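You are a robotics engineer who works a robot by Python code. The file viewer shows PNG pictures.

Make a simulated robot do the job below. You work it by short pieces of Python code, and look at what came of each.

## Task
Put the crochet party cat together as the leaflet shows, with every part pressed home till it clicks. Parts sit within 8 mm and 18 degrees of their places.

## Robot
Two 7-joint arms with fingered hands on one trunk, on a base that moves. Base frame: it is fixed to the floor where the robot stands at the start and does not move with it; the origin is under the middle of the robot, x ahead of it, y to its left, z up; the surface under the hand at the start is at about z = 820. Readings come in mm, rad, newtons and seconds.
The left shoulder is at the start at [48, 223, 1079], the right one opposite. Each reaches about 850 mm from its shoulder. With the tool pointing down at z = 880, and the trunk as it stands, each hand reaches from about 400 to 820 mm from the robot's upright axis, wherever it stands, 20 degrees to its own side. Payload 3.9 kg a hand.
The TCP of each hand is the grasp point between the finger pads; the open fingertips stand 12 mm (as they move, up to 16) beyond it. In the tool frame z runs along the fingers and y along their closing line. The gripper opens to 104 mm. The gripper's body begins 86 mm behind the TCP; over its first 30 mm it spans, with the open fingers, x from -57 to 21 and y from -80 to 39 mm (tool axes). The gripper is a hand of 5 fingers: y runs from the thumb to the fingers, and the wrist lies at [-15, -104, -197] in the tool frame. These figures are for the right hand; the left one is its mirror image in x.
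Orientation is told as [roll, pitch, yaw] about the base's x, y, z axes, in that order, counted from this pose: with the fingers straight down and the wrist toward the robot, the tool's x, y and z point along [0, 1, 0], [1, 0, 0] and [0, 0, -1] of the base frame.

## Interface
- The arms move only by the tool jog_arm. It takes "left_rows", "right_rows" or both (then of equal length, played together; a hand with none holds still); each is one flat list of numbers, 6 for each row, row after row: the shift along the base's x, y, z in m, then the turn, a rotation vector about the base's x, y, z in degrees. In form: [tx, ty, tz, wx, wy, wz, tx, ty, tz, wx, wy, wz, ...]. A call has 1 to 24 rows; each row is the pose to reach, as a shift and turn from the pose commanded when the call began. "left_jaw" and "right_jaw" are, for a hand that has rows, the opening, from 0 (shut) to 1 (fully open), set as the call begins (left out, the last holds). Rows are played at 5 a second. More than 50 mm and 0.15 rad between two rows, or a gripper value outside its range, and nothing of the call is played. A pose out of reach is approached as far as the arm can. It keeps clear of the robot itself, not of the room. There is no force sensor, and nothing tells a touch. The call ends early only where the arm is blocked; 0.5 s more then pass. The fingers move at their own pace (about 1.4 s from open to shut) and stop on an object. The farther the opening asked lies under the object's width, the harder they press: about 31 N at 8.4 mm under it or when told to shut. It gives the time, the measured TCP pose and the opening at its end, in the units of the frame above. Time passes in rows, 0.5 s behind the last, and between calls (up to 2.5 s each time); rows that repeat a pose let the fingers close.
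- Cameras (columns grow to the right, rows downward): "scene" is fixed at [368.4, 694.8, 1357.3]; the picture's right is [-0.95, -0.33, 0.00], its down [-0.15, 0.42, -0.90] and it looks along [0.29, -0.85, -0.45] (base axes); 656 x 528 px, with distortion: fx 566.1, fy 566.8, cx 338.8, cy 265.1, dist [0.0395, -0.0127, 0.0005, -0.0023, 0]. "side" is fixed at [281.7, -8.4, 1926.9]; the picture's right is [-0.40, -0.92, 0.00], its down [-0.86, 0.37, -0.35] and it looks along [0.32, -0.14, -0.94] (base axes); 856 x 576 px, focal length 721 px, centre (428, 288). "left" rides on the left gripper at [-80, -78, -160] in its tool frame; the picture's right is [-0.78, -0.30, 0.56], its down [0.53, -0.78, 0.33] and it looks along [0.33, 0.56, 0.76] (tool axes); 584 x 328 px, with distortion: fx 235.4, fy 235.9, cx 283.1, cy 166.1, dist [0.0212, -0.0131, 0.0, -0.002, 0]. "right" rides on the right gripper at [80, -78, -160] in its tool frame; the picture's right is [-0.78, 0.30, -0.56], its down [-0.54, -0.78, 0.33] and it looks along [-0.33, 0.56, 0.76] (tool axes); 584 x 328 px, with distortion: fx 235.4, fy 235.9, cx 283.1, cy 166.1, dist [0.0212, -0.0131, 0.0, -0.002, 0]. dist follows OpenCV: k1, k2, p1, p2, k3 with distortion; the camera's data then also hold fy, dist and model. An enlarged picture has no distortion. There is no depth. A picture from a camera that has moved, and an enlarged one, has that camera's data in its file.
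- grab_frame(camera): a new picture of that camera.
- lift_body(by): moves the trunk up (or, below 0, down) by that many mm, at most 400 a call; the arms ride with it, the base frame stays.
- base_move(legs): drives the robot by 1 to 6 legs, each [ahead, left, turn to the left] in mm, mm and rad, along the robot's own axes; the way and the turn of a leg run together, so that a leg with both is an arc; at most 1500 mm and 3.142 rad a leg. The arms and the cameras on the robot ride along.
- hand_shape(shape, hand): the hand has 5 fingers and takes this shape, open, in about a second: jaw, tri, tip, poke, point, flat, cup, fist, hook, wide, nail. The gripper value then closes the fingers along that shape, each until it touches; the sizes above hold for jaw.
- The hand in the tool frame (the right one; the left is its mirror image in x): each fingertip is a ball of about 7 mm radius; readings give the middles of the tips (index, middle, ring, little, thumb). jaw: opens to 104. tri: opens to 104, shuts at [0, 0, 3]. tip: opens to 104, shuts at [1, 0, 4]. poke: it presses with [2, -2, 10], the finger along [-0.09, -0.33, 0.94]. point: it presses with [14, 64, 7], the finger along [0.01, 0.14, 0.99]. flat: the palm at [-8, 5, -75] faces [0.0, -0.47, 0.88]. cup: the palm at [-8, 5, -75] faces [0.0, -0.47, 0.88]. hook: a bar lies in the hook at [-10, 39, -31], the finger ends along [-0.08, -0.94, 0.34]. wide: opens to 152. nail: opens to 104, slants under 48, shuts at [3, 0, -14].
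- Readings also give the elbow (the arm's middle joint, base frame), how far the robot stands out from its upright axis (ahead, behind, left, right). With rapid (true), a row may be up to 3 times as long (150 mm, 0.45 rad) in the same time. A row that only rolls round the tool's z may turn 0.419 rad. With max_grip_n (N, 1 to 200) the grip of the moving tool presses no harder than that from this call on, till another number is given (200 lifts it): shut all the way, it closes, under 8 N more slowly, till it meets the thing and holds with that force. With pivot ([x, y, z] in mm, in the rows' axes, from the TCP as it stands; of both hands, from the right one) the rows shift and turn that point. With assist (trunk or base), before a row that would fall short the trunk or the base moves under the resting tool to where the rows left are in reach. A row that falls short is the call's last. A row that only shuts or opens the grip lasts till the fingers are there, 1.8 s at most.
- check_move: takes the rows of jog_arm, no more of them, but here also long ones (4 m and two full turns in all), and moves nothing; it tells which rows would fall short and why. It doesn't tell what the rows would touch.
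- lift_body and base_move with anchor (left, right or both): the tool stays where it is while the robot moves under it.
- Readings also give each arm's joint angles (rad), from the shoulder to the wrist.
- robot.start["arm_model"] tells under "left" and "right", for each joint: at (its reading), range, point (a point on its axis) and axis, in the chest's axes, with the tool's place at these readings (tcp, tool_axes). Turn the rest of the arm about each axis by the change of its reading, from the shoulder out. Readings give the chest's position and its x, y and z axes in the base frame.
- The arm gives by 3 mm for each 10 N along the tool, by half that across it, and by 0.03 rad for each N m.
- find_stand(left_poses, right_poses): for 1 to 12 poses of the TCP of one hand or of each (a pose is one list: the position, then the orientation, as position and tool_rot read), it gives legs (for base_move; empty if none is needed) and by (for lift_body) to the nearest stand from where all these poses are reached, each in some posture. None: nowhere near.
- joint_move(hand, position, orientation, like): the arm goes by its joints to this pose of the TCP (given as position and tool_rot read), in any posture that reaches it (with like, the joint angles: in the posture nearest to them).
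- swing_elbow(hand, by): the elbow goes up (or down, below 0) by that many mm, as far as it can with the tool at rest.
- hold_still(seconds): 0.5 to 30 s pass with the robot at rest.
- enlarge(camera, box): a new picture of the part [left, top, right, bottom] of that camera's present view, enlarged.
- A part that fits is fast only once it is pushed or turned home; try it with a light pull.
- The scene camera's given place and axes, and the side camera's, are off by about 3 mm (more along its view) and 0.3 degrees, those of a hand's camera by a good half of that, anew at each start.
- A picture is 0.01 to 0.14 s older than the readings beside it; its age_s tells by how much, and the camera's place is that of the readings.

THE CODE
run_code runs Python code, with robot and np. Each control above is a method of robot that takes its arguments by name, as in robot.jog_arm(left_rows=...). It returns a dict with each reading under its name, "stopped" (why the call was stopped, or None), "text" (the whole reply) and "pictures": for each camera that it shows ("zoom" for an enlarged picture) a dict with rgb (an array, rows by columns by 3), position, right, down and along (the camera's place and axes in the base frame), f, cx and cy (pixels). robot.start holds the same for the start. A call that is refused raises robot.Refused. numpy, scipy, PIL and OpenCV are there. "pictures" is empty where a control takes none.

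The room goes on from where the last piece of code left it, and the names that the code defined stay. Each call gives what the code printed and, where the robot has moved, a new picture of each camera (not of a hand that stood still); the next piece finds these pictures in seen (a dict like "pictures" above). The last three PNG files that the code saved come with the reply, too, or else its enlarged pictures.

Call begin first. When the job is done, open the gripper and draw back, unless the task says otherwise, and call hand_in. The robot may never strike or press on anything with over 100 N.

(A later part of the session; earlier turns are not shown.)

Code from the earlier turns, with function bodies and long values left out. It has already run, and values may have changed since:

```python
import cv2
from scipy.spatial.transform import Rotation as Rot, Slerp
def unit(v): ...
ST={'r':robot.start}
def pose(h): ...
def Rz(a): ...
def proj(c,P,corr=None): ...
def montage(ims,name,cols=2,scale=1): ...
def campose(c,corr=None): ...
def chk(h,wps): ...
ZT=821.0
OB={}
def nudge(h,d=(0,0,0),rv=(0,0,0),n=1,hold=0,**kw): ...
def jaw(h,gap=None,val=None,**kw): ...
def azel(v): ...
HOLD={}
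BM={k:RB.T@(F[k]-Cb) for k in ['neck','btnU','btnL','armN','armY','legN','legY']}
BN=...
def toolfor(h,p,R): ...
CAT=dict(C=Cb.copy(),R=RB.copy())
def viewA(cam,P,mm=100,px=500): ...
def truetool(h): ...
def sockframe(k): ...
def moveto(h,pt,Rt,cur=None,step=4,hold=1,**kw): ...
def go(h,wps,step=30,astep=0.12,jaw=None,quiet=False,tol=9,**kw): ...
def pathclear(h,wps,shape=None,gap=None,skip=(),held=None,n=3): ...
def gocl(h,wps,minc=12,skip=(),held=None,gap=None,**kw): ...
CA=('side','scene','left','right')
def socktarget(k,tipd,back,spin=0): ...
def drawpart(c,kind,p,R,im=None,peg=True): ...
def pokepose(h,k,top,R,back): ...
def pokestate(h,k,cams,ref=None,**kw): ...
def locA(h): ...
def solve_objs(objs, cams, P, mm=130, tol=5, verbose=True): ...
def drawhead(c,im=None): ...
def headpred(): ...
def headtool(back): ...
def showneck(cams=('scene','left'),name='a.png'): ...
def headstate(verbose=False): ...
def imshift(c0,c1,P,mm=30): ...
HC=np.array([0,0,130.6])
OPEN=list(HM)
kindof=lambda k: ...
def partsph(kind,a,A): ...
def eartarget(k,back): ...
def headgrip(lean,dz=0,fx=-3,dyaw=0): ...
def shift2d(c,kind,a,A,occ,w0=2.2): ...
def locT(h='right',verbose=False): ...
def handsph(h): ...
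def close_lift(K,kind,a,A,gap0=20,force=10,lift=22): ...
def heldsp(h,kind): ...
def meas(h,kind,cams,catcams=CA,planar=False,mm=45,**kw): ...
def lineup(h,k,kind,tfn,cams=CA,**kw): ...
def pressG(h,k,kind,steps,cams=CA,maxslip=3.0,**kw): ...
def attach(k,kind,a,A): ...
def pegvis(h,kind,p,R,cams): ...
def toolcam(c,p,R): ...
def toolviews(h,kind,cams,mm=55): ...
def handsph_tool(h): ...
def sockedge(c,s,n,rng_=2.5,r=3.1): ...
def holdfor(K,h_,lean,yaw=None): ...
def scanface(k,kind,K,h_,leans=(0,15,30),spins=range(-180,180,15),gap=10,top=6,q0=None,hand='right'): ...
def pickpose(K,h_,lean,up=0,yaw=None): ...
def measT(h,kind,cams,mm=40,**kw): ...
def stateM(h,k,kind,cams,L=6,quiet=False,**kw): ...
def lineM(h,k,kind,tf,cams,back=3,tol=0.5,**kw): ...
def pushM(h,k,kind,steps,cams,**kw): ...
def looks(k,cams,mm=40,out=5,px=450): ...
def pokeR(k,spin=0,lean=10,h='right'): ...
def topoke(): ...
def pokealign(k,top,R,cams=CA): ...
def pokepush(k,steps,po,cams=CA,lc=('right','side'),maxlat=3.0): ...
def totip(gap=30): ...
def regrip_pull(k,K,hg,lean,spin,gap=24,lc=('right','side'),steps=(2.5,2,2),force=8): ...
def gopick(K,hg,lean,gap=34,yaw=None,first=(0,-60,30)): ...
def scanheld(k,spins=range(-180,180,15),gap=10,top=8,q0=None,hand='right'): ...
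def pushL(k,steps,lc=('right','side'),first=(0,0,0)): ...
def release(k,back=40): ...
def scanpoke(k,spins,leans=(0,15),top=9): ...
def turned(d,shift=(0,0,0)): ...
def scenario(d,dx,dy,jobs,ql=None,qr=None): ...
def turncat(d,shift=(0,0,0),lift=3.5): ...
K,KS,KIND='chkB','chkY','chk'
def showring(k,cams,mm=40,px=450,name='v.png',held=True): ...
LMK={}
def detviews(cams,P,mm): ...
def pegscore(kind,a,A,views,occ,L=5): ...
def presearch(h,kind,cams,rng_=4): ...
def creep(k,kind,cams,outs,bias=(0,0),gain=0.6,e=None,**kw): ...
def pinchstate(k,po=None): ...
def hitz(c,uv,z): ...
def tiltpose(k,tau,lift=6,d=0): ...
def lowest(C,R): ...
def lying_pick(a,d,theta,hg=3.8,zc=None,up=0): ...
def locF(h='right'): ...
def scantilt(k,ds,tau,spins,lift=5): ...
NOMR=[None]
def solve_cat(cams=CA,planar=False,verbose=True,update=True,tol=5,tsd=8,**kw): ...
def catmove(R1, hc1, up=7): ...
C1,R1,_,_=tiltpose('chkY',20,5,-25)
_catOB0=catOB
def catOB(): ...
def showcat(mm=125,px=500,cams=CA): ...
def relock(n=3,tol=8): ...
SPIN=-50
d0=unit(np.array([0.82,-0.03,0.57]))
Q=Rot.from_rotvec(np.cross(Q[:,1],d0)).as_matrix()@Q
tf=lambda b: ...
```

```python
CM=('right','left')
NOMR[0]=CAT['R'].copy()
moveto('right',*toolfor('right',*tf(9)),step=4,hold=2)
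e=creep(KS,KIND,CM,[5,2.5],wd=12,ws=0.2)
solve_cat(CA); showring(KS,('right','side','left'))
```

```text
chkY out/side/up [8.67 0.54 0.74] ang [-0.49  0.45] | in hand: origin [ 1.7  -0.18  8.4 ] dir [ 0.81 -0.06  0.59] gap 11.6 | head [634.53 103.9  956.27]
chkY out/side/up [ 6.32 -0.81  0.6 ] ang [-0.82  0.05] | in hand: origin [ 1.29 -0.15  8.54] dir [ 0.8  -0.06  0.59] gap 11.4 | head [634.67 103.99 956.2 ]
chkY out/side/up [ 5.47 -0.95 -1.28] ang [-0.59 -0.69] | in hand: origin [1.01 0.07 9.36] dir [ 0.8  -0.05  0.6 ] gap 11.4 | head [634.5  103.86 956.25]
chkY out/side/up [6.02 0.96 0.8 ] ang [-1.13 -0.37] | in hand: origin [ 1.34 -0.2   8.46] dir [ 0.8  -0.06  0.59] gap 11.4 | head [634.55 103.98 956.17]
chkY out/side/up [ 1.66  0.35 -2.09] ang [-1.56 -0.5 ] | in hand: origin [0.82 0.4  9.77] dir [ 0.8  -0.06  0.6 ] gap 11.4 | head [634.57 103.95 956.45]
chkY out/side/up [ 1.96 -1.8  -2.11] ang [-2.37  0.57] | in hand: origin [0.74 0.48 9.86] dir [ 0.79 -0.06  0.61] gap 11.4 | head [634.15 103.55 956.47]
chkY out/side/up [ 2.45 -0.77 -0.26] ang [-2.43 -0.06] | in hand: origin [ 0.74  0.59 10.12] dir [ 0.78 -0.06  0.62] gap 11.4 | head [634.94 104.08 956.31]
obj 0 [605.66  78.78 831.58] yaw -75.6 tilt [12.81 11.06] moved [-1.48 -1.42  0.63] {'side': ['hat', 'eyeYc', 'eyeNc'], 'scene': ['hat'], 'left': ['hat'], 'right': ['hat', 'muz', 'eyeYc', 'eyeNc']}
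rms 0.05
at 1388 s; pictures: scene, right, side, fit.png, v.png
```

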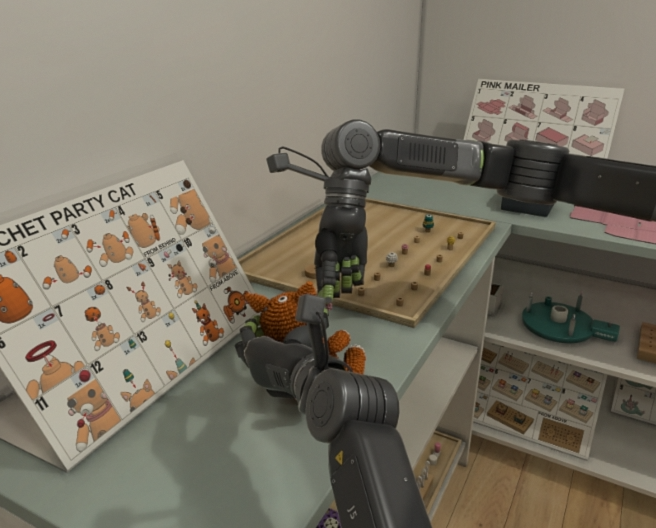

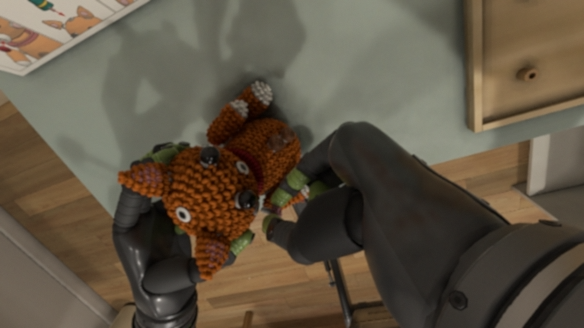

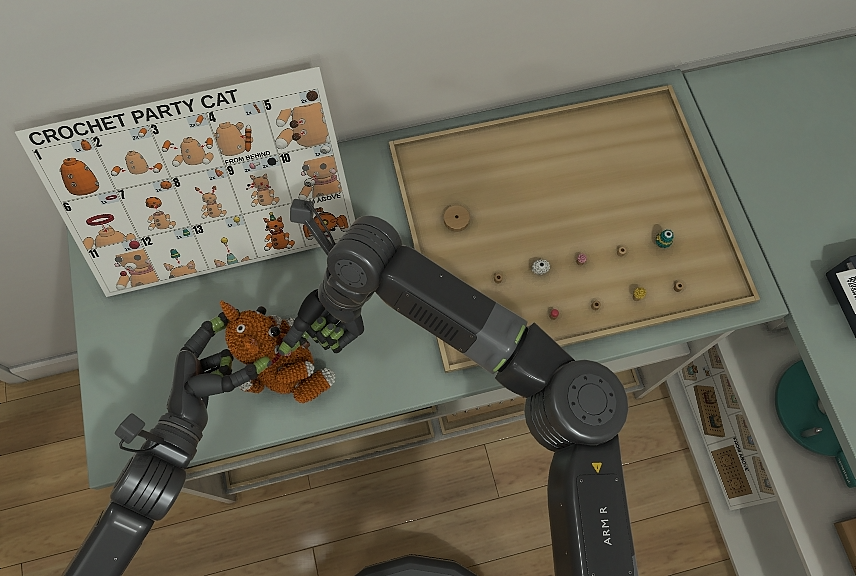

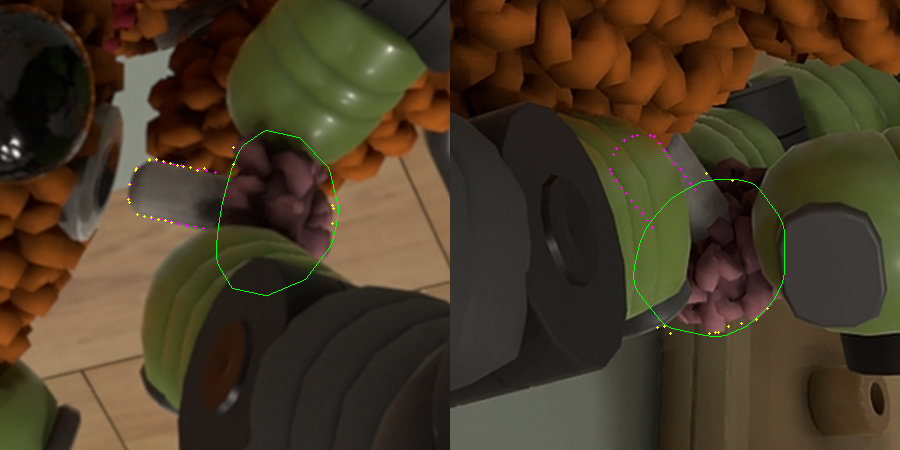

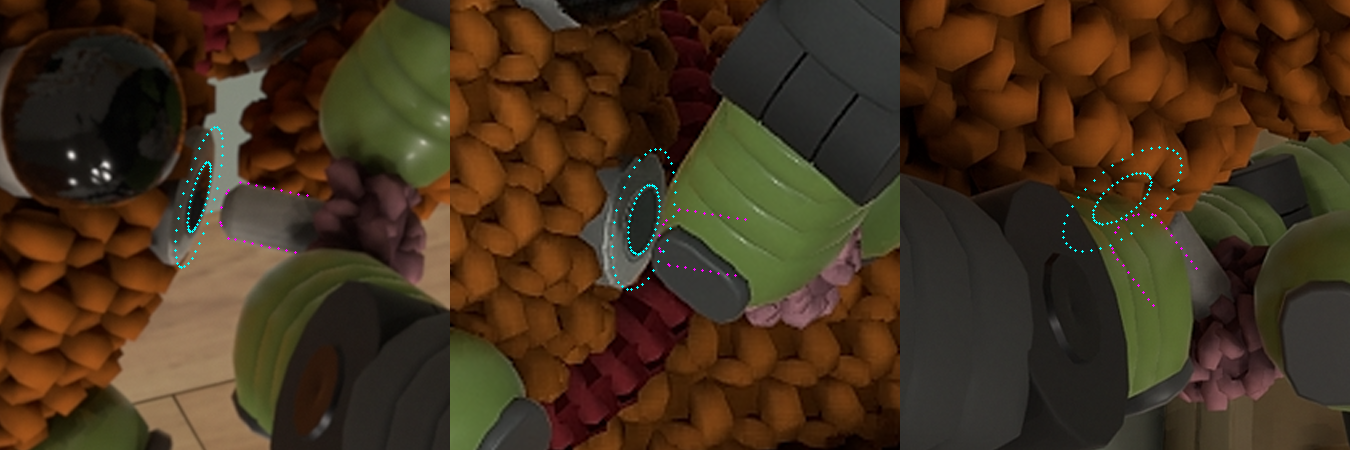

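```python
t,Q=HOLD['right']; d0=unit(np.array([0.81,-0.06,0.585])); Q=Rot.from_rotvec(np.cross(Q[:,1],d0)).as_matrix()@Q; HOLD['right']=(np.array([1.68,-0.17,8.5]),Q)
def stateR(k,quiet=False):
    solve_cat(CA,verbose=False); p,R=truetool('right'); t,Q=HOLD['right']; s,Qs=sockframe(k); e=Qs.T@(p+R@(t+Q[:,1]*9.3)-s)
    if not quiet: print(k,'e',e,'ang',np.degrees(Qs.T@R@Q[:,1])[1:],'head',CAT['C']+CAT['R']@HC,'gap',ST['r']['right_finger_gap'])
    return e
def creepR(k,out,tol=0.5,tries=5,gain=0.55,bias=(0,0)):
    e=stateR(k); b=np.r_[out,bias]
    for j in range(tries):
        if np.linalg.norm((e-b)[1:])<tol and abs(e[0]-out)<1: break
        d=(b-e)*[0.8,gain,gain]; nudge('right',sockframe(k)[1]@d,n=max(1,int(abs(d[0])/1.5)),hold=2); e=stateR(k)
    return e
e=creepR(KS,2.0); showring(KS,('right','side','left'))
```

```text
chkY e [2.49 0.79 1.17] ang [-0.07  1.16] head [634.85 103.97 956.36] gap 11.4
chkY e [1.98 1.08 1.35] ang [-0.18 -0.06] head [634.82 104.11 955.93] gap 11.5
chkY e [ 1.9   0.09 -0.55] ang [-0.13  0.41] head [634.62 103.89 956.01] gap 11.5
chkY e [2.14 0.08 1.02] ang [-0.05  0.34] head [634.48 103.84 956.07] gap 11.5
chkY e [ 2.31 -0.17 -0.17] ang [-0.14  0.29] head [634.65 103.89 956.01] gap 11.5
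at 1391 s; pictures: scene, side, v.png
```

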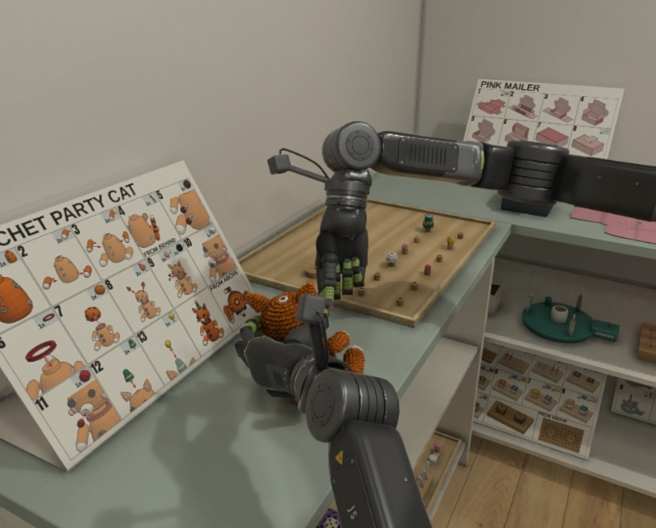

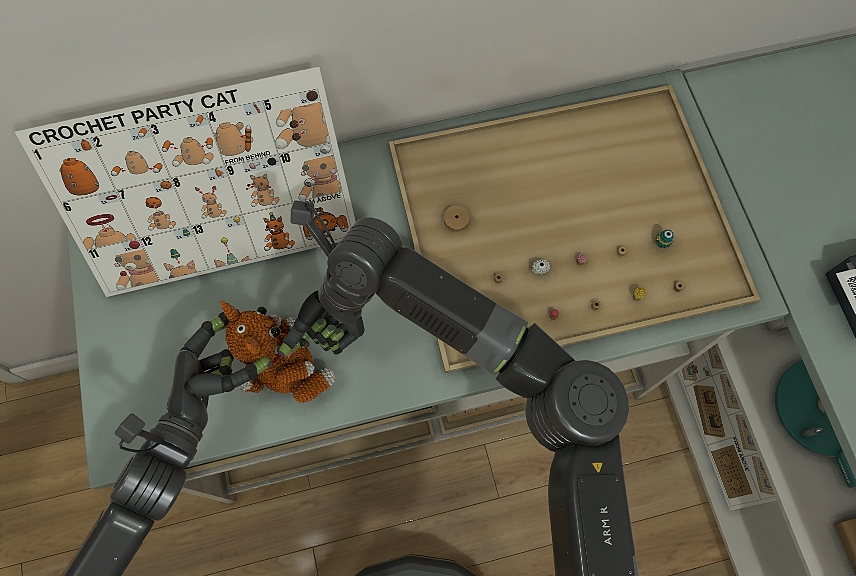

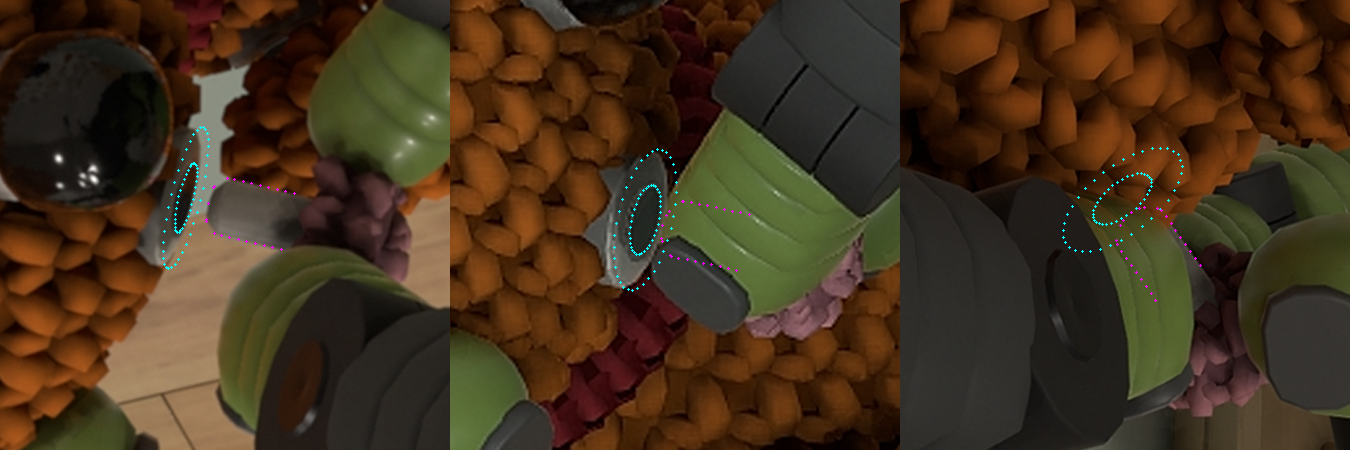

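```python
OPEN.remove(KS)
pushL(KS,[2,1.5,1.5,1.5])
```

```text
2 e(rigid) [ 0.2  -0.39 -0.52] head [634.59 103.94 955.98] gap 11.5
3.5 e(rigid) [-1.59 -0.59  0.69] head [634.67 103.96 955.98] gap 11.5
5.0 e(rigid) [-2.29 -0.18  0.14] head [634.66 103.96 956.05] gap 11.5
6.5 e(rigid) [-4.54 -0.47 -0.05] head [634.64 104.03 956.08] gap 11.5
at 1394 s; pictures: scene, right, side, v.png
```

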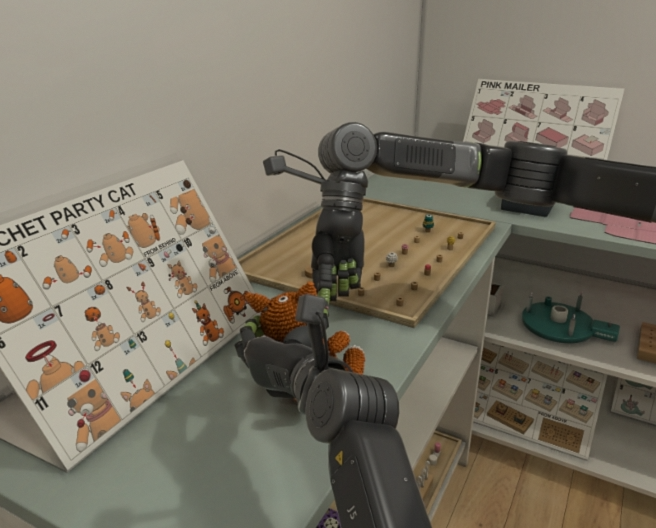

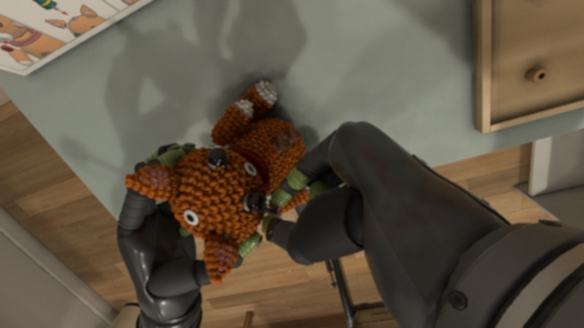

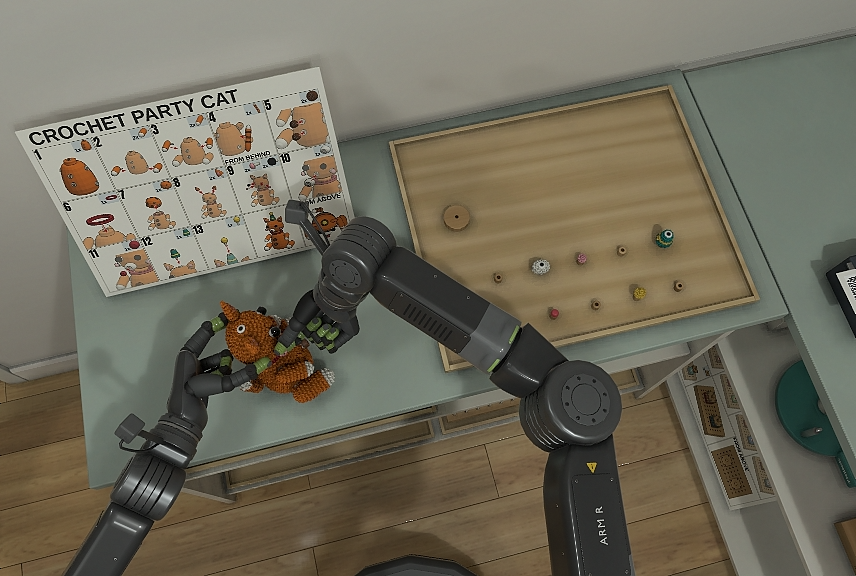

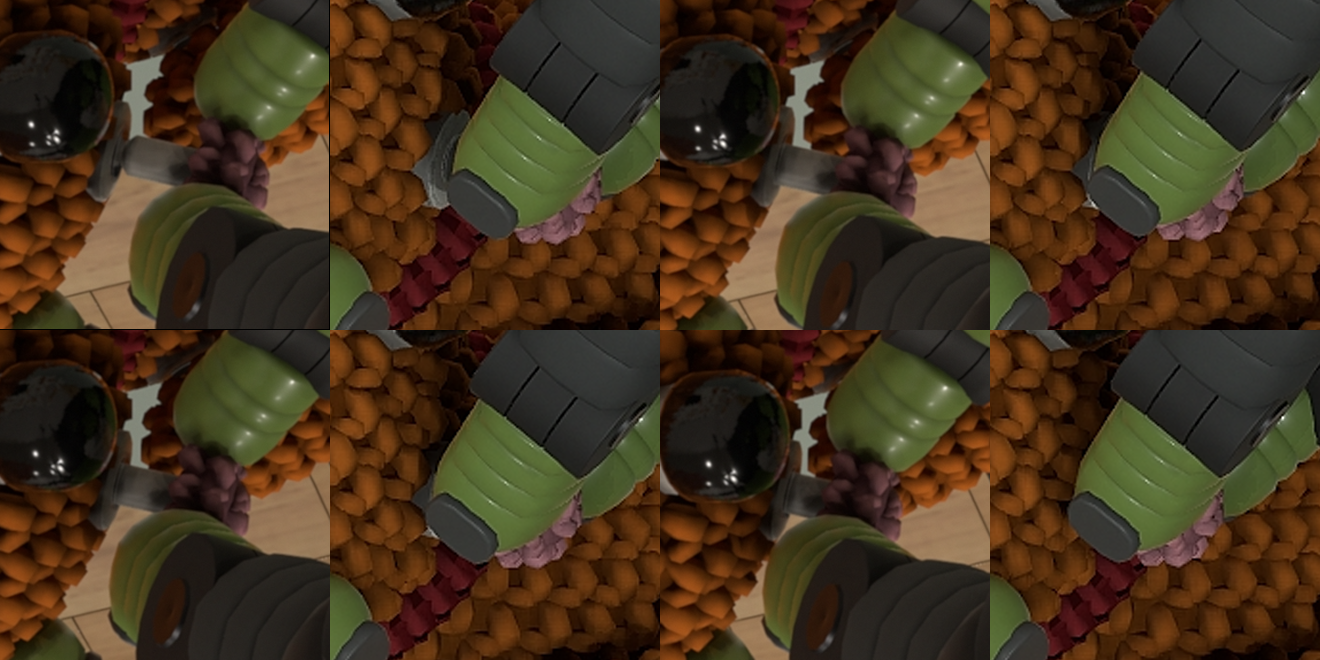

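```python
pushL(KS,[1.5,1.5,1.5,1.5])
```

```text
1.5 e(rigid) [-5.78  0.24 -0.3 ] head [634.76 103.94 956.09] gap 11.5
3.0 e(rigid) [-8.13  0.18 -0.23] head [634.83 103.91 956.44] gap 11.5
4.5 e(rigid) [-8.42  0.23 -0.28] head [634.96 104.05 956.18] gap 11.5
6.0 e(rigid) [-9.14  0.62  0.04] head [635.14 104.79 955.96] gap 11.5
at 1397 s; pictures: scene, right, side, v.png
```

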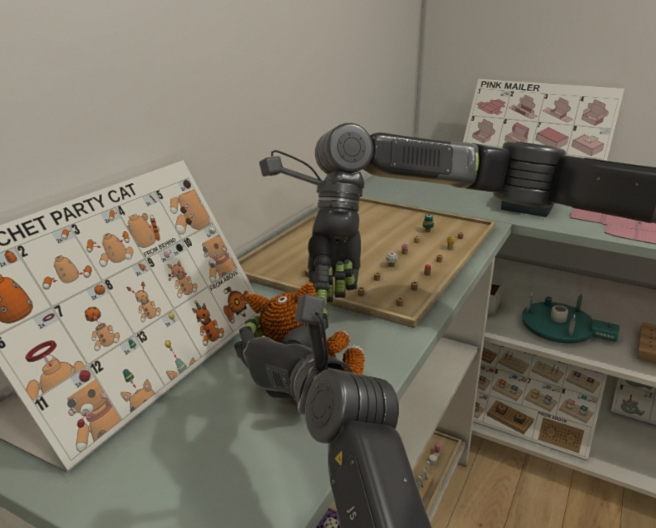

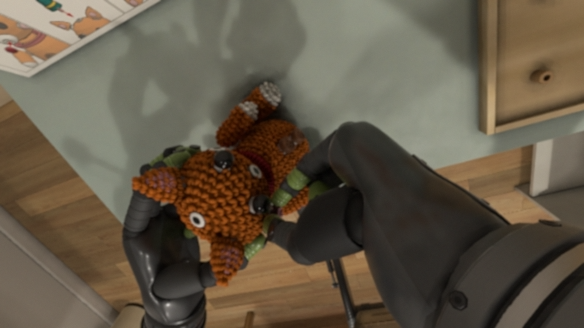

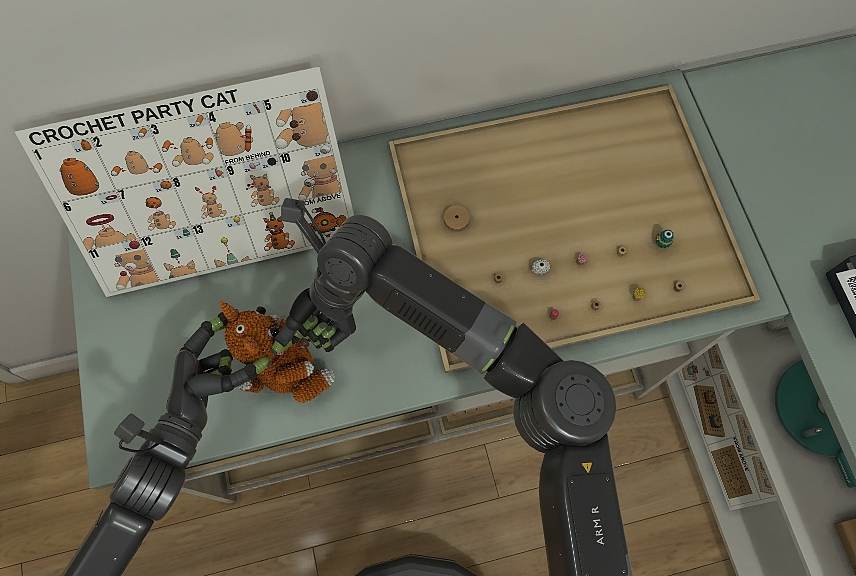

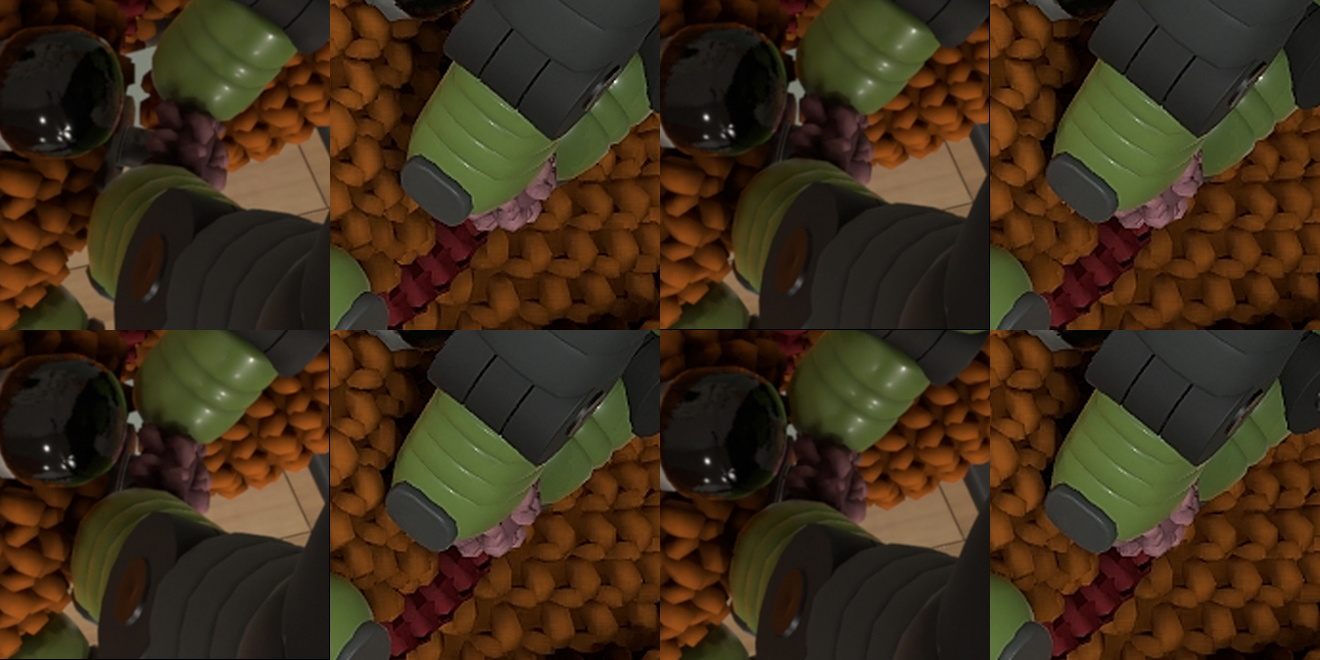

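```python
jaw('right',val=0,max_grip_n=12)
pushL(KS,[2,2,2,2]); print(ST['r']['right_fingertips'])
```

```text
right gap 11.6 [[1.9, 10.0, 2.9], [-8.4, -2.0, -58.5], [-25.6, -5.3, -65.2], [-36.6, -6.3, -70.1], [-0.3, -11.1, 2.6]]
2 e(rigid) [-8.46  0.79 -0.12] head [636.19 105.54 956.16] gap 11.4
4 e(rigid) [-8.65  0.53 -0.22] head [637.28 106.89 955.79] gap 10.9
6 e(rigid) [-8.32  0.68  0.55] head [637.92 107.72 955.23] gap 10.3
8 e(rigid) [-9.32  1.44  0.93] head [638.22 108.37 955.1 ] gap 7.1
[[0.8, 9.7, 3.5], [-8.4, -2.0, -58.5], [-25.6, -5.3, -65.2], [-36.6, -6.3, -70.1], [-0.6, -9.8, 3.0]]
at 1401 s; pictures: scene, right, left, side, v.png
```

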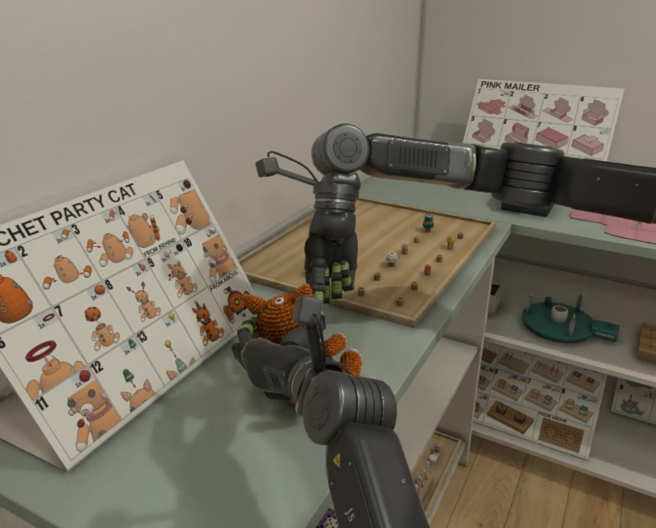

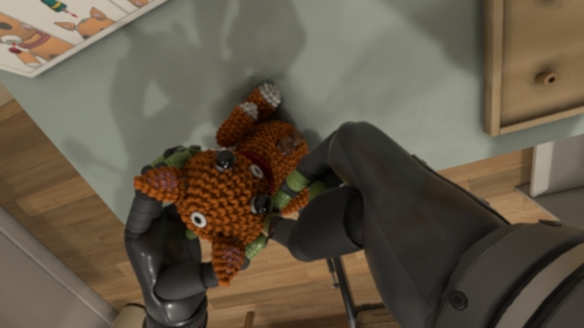

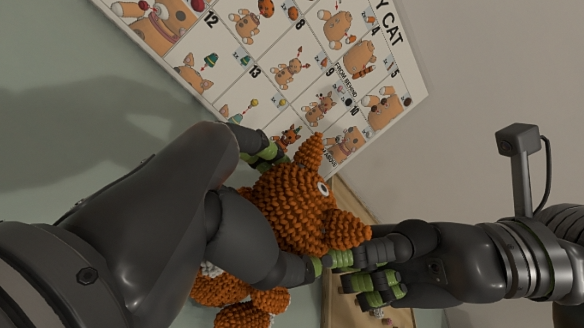

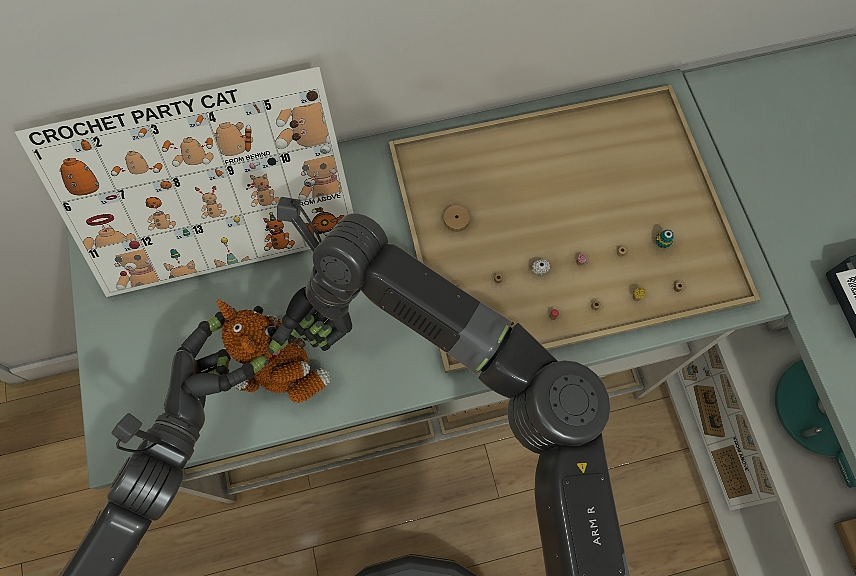

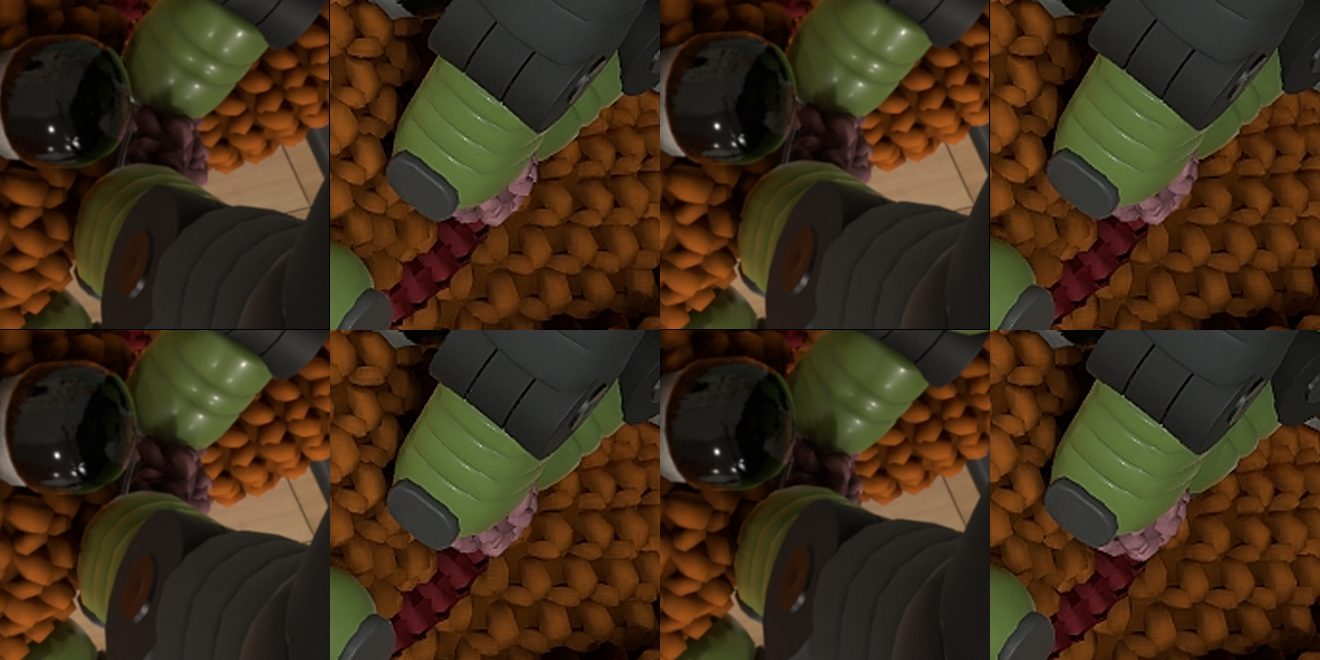

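```python
n=sockframe(KS)[1][:,0]
jaw('right',gap=23,max_grip_n=10)
nudge('right',n*9,n=5,hold=1); nudge('right',n*12,n=4,hold=1); nudge('right',n*25,n=3,hold=1)
solve_cat(CA); NOMR[0]=CAT['R'].copy(); catOB(); attach(KS,'chk',*socktarget(KS,9.3,-9))
montage(looks(KS,('right','side')),'v.png',2)
print(azel(CAT['R']@BN[KS])); scanpoke(KS,(-90,-60,-45,-30,0),leans=(10,25))
```

```text
right gap 27.3 [[-0.8, 19.9, 4.5], [-9.4, -3.7, -49.2], [-25.1, -7.2, -57.8], [-37.1, -8.7, -63.5], [-2.2, -22.8, 2.6]]
obj 0 [613.52  85.54 830.14] yaw -77.1 tilt [11.26 10.06] moved [3.27 0.83 0.4 ] {'side': ['eyeYc', 'eyeNc'], 'scene': [], 'left': [], 'right': ['eyeYc', 'eyeNc']}
rms 0.24
[-128.1    6.5]
-90 10 0.45 0.25 [ 2.2  0.3 -2.2  1.5  2.5 -0.8  2.7] [ 0.44  0.8  -0.41] [(12.4, 'body', 'ttip'), (22.9, 'other', 'ttip')] [(171.9, 'body', '')]
-90 25 0.08 0.45 [ 1.9  0.4 -1.8  1.2  2.4 -1.2  2.6] [ 0.22  0.92 -0.33] [(12.8, 'body', 'ttip'), (23.4, 'other', 'ttip')] [(172.4, 'body', '')]
-60 10 7.94 0.0 [ 2.5  0.  -2.6  1.7  2.4 -0.3  2.9] [ 0.57  0.69 -0.44] [(12.4, 'body', 'ttip'), (21.0, 'other', 'ttip')] [(165.8, 'body', '')]
-60 25 0.28 0.35 [ 2.2  0.3 -2.2  1.6  2.2 -0.8  2.6] [ 0.34  0.8  -0.5 ] [(12.8, 'body', 'ttip'), (21.4, 'other', 'ttip')] [(165.7, 'body', '')]
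-45 10 0.8 0.14 [ 1.   0.  -0.6  1.9  0.4 -1.9  2.7] [ 0.64  0.64 -0.43] [(12.4, 'body', 'ttip'), (20.4, 'other', 'ttip')] [(122.8, 'table', '')]
-45 25 0.41 0.23 [ 1.2  0.2 -0.8  1.7  0.9 -1.8  2.7] [ 0.42  0.73 -0.54] [(12.8, 'body', 'ttip'), (20.8, 'other', 'ttip')] [(139.2, 'table', '')]
-30 10 0.3 0.22 [ 0.9 -0.  -0.7  1.9  0.1 -1.8  2.5] [ 0.7   0.59 -0.39] [(12.4, 'body', 'ttip'), (20.2, 'other', 'ttip')] [(137.2, 'table', '')]
-30 25 0.32 0.23 [ 1.2  0.2 -0.9  1.8  0.6 -1.8  2.6] [ 0.51  0.65 -0.55] [(12.9, 'body', 'ttip'), (20.6, 'other', 'ttip')] [(133.9, 'table', '')]
0 10 0.03 0.42 [ 0.6  0.  -0.8  2.  -0.4 -1.4  2.2] [ 0.81  0.54 -0.26] [(12.4, 'body', 'ttip'), (20.8, 'other', 'ttip')] [(156.7, 'table', '')]
0 25 0.08 0.31 [ 1.   0.2 -1.   2.   0.  -1.7  2.4] [ 0.7   0.52 -0.49] [(12.8, 'body', 'ttip'), (21.1, 'other', 'ttip')] [(124.5, 'table', '')]
at 1407 s; pictures: scene, right, left, side, v.png
```

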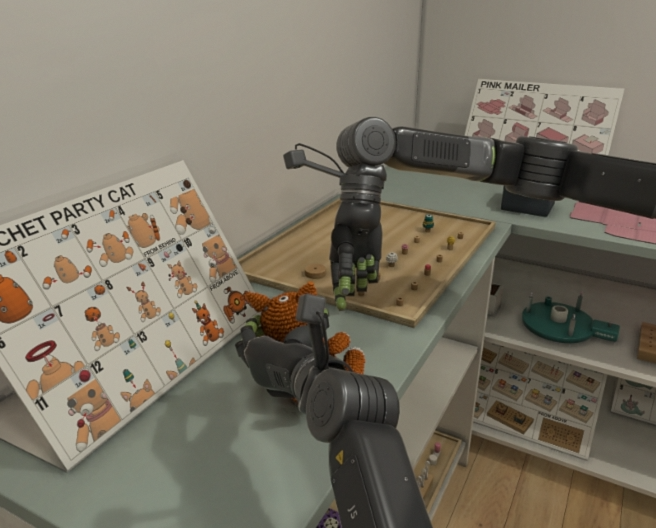

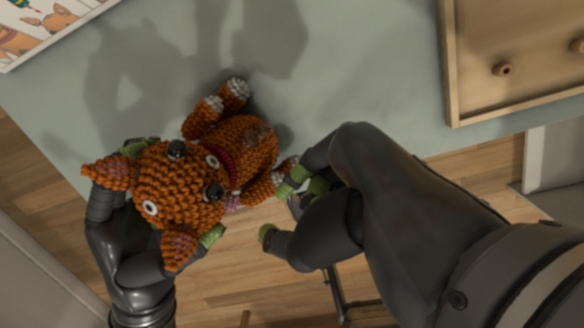

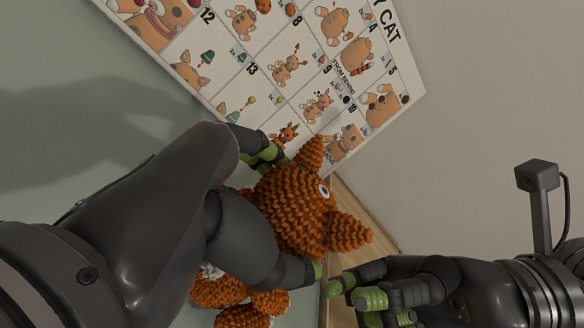

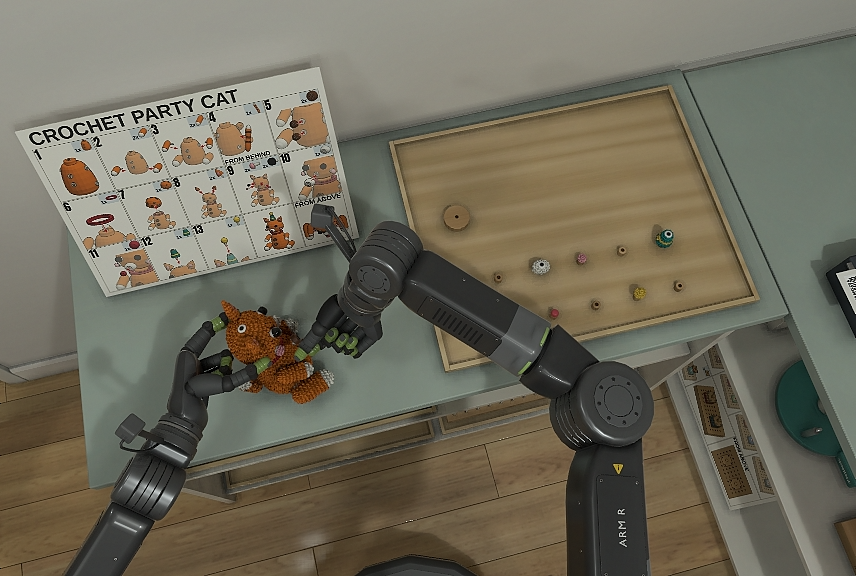

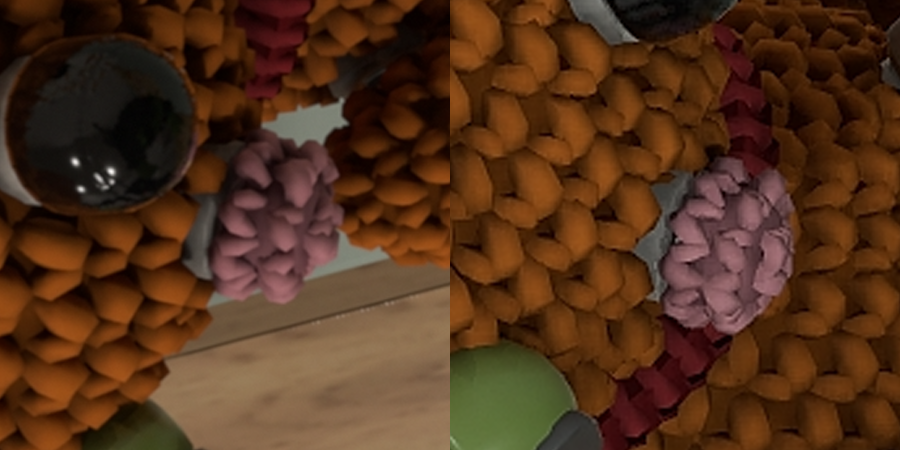

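```python
CAT['C']=CAT['C']+n*4; relock(3); catOB(); attach(KS,'chk',*socktarget(KS,9.3,-9)); print(azel(CAT['R']@BN[KS]),lowest(CAT['C'],CAT['R']))
scanpoke(KS,(-105,-90,-75,-60),leans=(25,35))
```

```text
obj 0 [608.02  80.56 830.07] yaw -77.0 tilt [11.78  9.99] moved [-3.1  -1.82 -0.58] {'side': ['hat', 'eyeYc'], 'scene': ['hat'], 'left': ['hat'], 'right': ['hat', 'muz', 'eyeYc']}
rms 0.04
obj 0 [606.28  81.5  830.29] yaw -76.5 tilt [12.38  9.67] moved [-1.75  0.94  0.22] {'side': ['hat', 'eyeYc', 'eyeNc'], 'scene': ['hat'], 'left': ['hat'], 'right': ['hat', 'muz', 'eyeYc', 'eyeNc']}
rms 0.07
obj 0 [606.3   81.57 830.27] yaw -76.6 tilt [12.37  9.64] moved [ 0.02  0.07 -0.02] {'side': ['hat', 'eyeYc', 'eyeNc'], 'scene': ['hat'], 'left': ['hat'], 'right': ['hat', 'muz', 'eyeYc', 'eyeNc']}
rms 0.07
[-127.5    6.9] (np.float64(0.1), array([38., 58., 17.]), np.float64(15.5))
-105 25 0.13 0.41 [ 1.7  0.4 -1.6  1.1  2.4 -1.4  2.6] [ 0.18  0.96 -0.22] [(12.8, 'body', 'ttip'), (30.3, 'other', 'ttip')] [(171.5, 'body', '')]
-105 35 0.01 0.38 [ 1.5  0.3 -1.3  0.9  2.3 -1.6  2.5] [ 0.04  0.99 -0.11] [(13.1, 'body', 'ttip'), (30.6, 'other', 'ttip')] [(169.5, 'body', '')]
-90 25 0.07 0.45 [ 1.8  0.4 -1.8  1.2  2.4 -1.2  2.6] [ 0.2   0.92 -0.33] [(12.8, 'body', 'ttip'), (29.2, 'other', 'ttip')] [(172.4, 'body', '')]
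-90 35 0.0 0.54 [ 1.7  0.3 -1.5  1.1  2.3 -1.5  2.4] [ 0.05  0.97 -0.26] [(13.1, 'body', 'ttip'), (29.6, 'other', 'ttip')] [(169.5, 'body', '')]
-75 25 0.05 0.48 [ 2.1  0.4 -2.   1.4  2.4 -1.   2.5] [ 0.25  0.87 -0.42] [(12.9, 'body', 'ttip'), (28.3, 'other', 'ttip')] [(170.7, 'body', '')]
-75 35 0.0 0.58 [ 1.8  0.4 -1.7  1.2  2.2 -1.3  2.4] [ 0.09  0.92 -0.39] [(13.1, 'body', 'ttip'), (28.6, 'other', 'ttip')] [(171.0, 'body', '')]
-60 25 0.22 0.36 [ 2.2  0.3 -2.2  1.6  2.2 -0.8  2.6] [ 0.32  0.81 -0.49] [(12.8, 'body', 'ttip'), (27.5, 'other', 'ttip')] [(165.7, 'body', '')]
-60 35 0.01 0.57 [ 2.   0.4 -2.   1.4  2.2 -1.1  2.4] [ 0.15  0.85 -0.51] [(13.1, 'body', 'ttip'), (27.8, 'other', 'ttip')] [(164.9, 'body', '')]
at 1407 s; pictures: 5420_zoom.png, 5421_zoom.png, 5422_zoom.png
```

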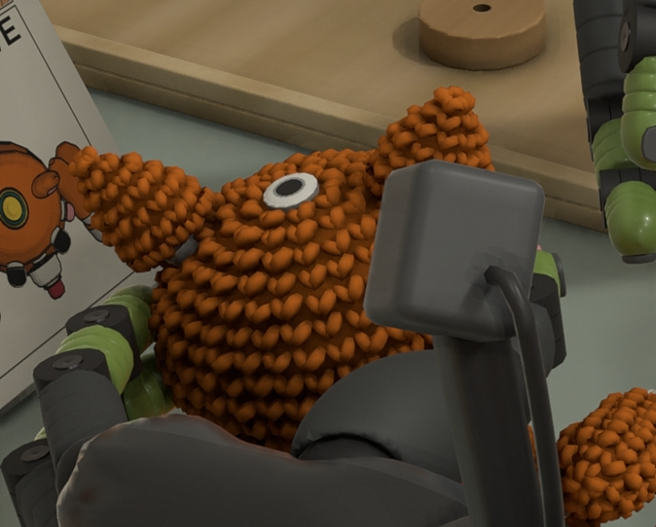

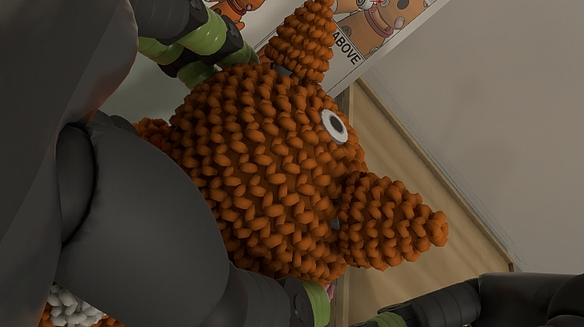

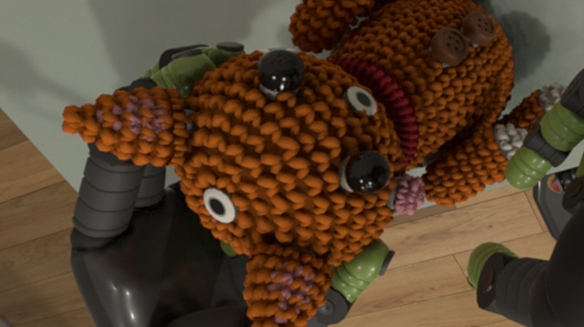

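```python
RP=pokeR(KS,-78,28); TOP=9
pp,_=pokepose('right',KS,TOP,RP,70)
gocl('right',[(pp+[0,0,25],RP)])
topoke()
gocl('right',[pokepose('right',KS,TOP,RP,18)],gap=0)
solve_cat(CA)
e,po=pokealign(KS,TOP,RP)
montage(looks(KS,('right','side'),mm=60,out=12),'v.png',2)
```

```text
clear [(34.6, 'body', 'itip', 0), (44.6, 'other', 'ttip', 0), (123.4, 'table', 'itip', 0)]
right at [550.5   7.2 996.5] err [-0.24 -0.39 -0.05] [ 0.23 -0.36 -0.36] gap 23.9 q [ 1.67  0.61 -1.32  1.52  1.96 -1.45  2.71]
point clear [(64.6, 'body', '')]
[2.  1.2 2.7]
clear [(15.9, 'body', 'ttip', 3), (30.8, 'other', 'ttip', 3), (121.9, 'table', 'i', 3)]
right at [581.9  46.8 963.7] err [-0.23  0.99  1.52] [0.08 0.08 0.16] gap 0.0 q [ 1.62  0.47 -1.35  1.4   1.89 -1.39  2.69]
obj 0 [604.15  82.79 830.74] yaw -76.3 tilt [13.24  9.13] moved [-2.15  1.22  0.46] {'side': ['hat', 'eyeYc', 'eyeNc'], 'scene': ['hat'], 'left': ['hat'], 'right': ['hat', 'muz', 'eyeYc', 'eyeNc']}
rms 0.06
ball [15.75  0.48  3.09] cat [584.37 181.42 829.73] yaw -76.5 tilt [12.42  8.59] other gave None tip [2.0, 1.2, 2.7]
ball [12.11  0.61  1.48] cat [584.82 181.54 829.39] yaw -76.6 tilt [12.14  8.58] other gave None tip [2.0, 1.2, 2.7]
ball [11.63  0.78  0.35] cat [584.49 181.42 829.48] yaw -76.6 tilt [12.26  8.59] other gave None tip [2.0, 1.2, 2.7]
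at 1419 s; pictures: scene, right, side, v.png
```

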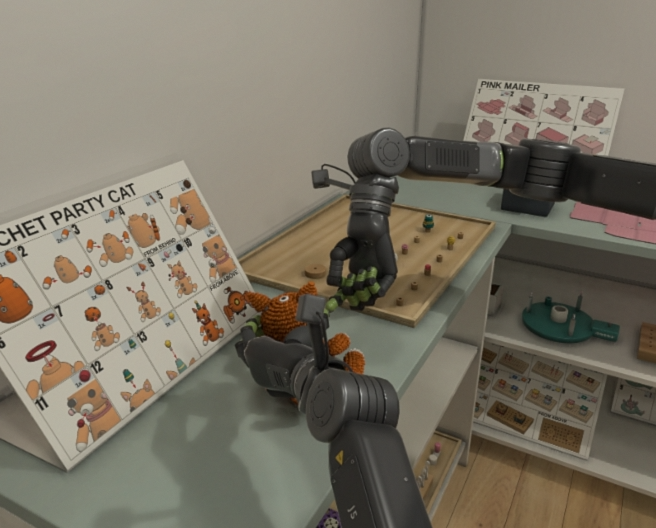

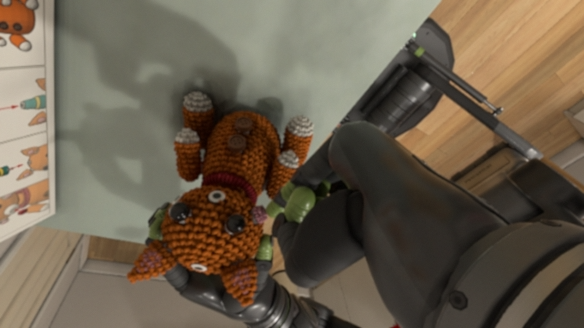

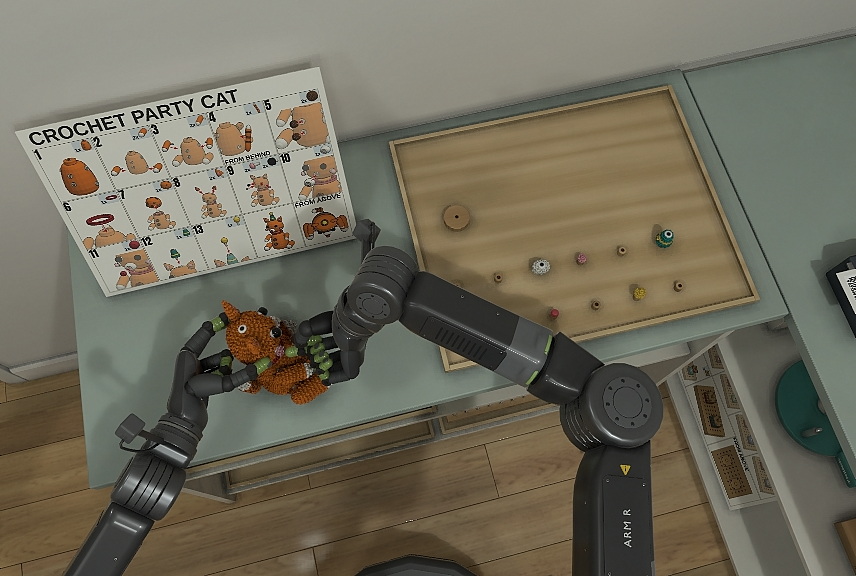

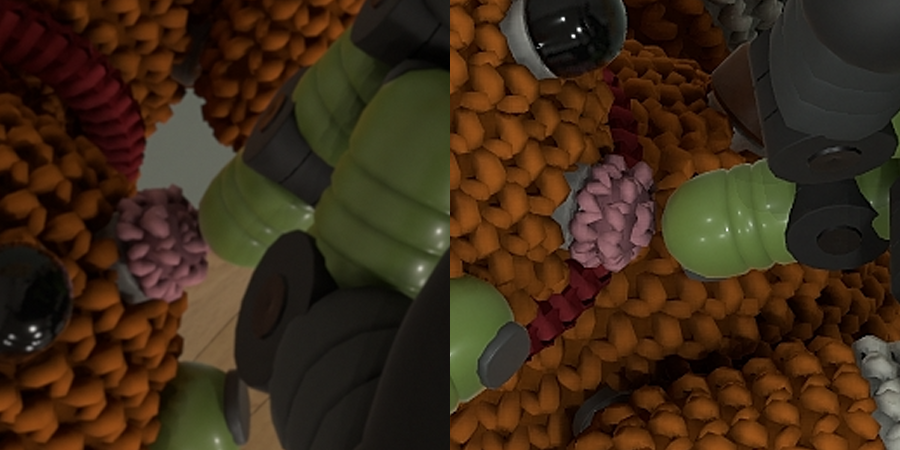

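```python
def pokepush(k,steps,po,cams=CA,lc=('right','side'),maxlat=3.0,follow=0.4):
    n=sockframe(k)[1][:,0]; tot=0; ims=[]
    for i,st in enumerate(steps):
        nudge('right',-n*st,n=max(1,int(abs(st)/1.5)),hold=2); tot+=st; print(f'{tot:5.1f}',end=' ')
        if i: CAT['C']=CAT['C']-n*st*follow
        e,_=pokestate('right',k,cams,ref=po); ims+=looks(k,lc,mm=45,out=7,px=330)
        if np.linalg.norm(e[1:])>maxlat: print('sliding'); break
    montage(ims,'v.png',4); return tot
NOMR[0]=CAT['R'].copy()
tot=pokepush(KS,[3.5,3,3,3,2.5],po,maxlat=3.5)
```

```text
3.5 ball [9.81 0.65 1.26] cat [584.71 182.49 829.49] yaw -76.6 tilt [12.34  8.31] other gave [-0.1  -0.04 -0.06] tip [2.0, 1.2, 2.7]
  6.5 ball [ 8.18 -0.31  1.18] cat [585.23 183.21 829.24] yaw -76.7 tilt [12.3   8.44] other gave [-0.89 -0.86  0.15] tip [1.9, 0.1, 2.9]
  9.5 ball [ 7.8  -0.85 -0.01] cat [587.06 186.1  829.21] yaw -76.7 tilt [12.03  8.14] other gave [-2.73 -0.36 -0.  ] tip [2.0, 1.4, 3.4]
 12.5 ball [ 7.04  0.27 -0.06] cat [588.5  186.65 828.75] yaw -76.6 tilt [11.74  8.31] other gave [-3.53 -0.4  -0.22] tip [2.5, 1.9, 3.7]
 15.0 ball [ 6.17  1.72 -1.73] cat [587.65 187.65 830.32] yaw -76.4 tilt [12.83  8.46] other gave [-4.88 -0.72  0.45] tip [2.2, 1.1, 3.3]
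at 1424 s; pictures: scene, right, left, side, v.png
```

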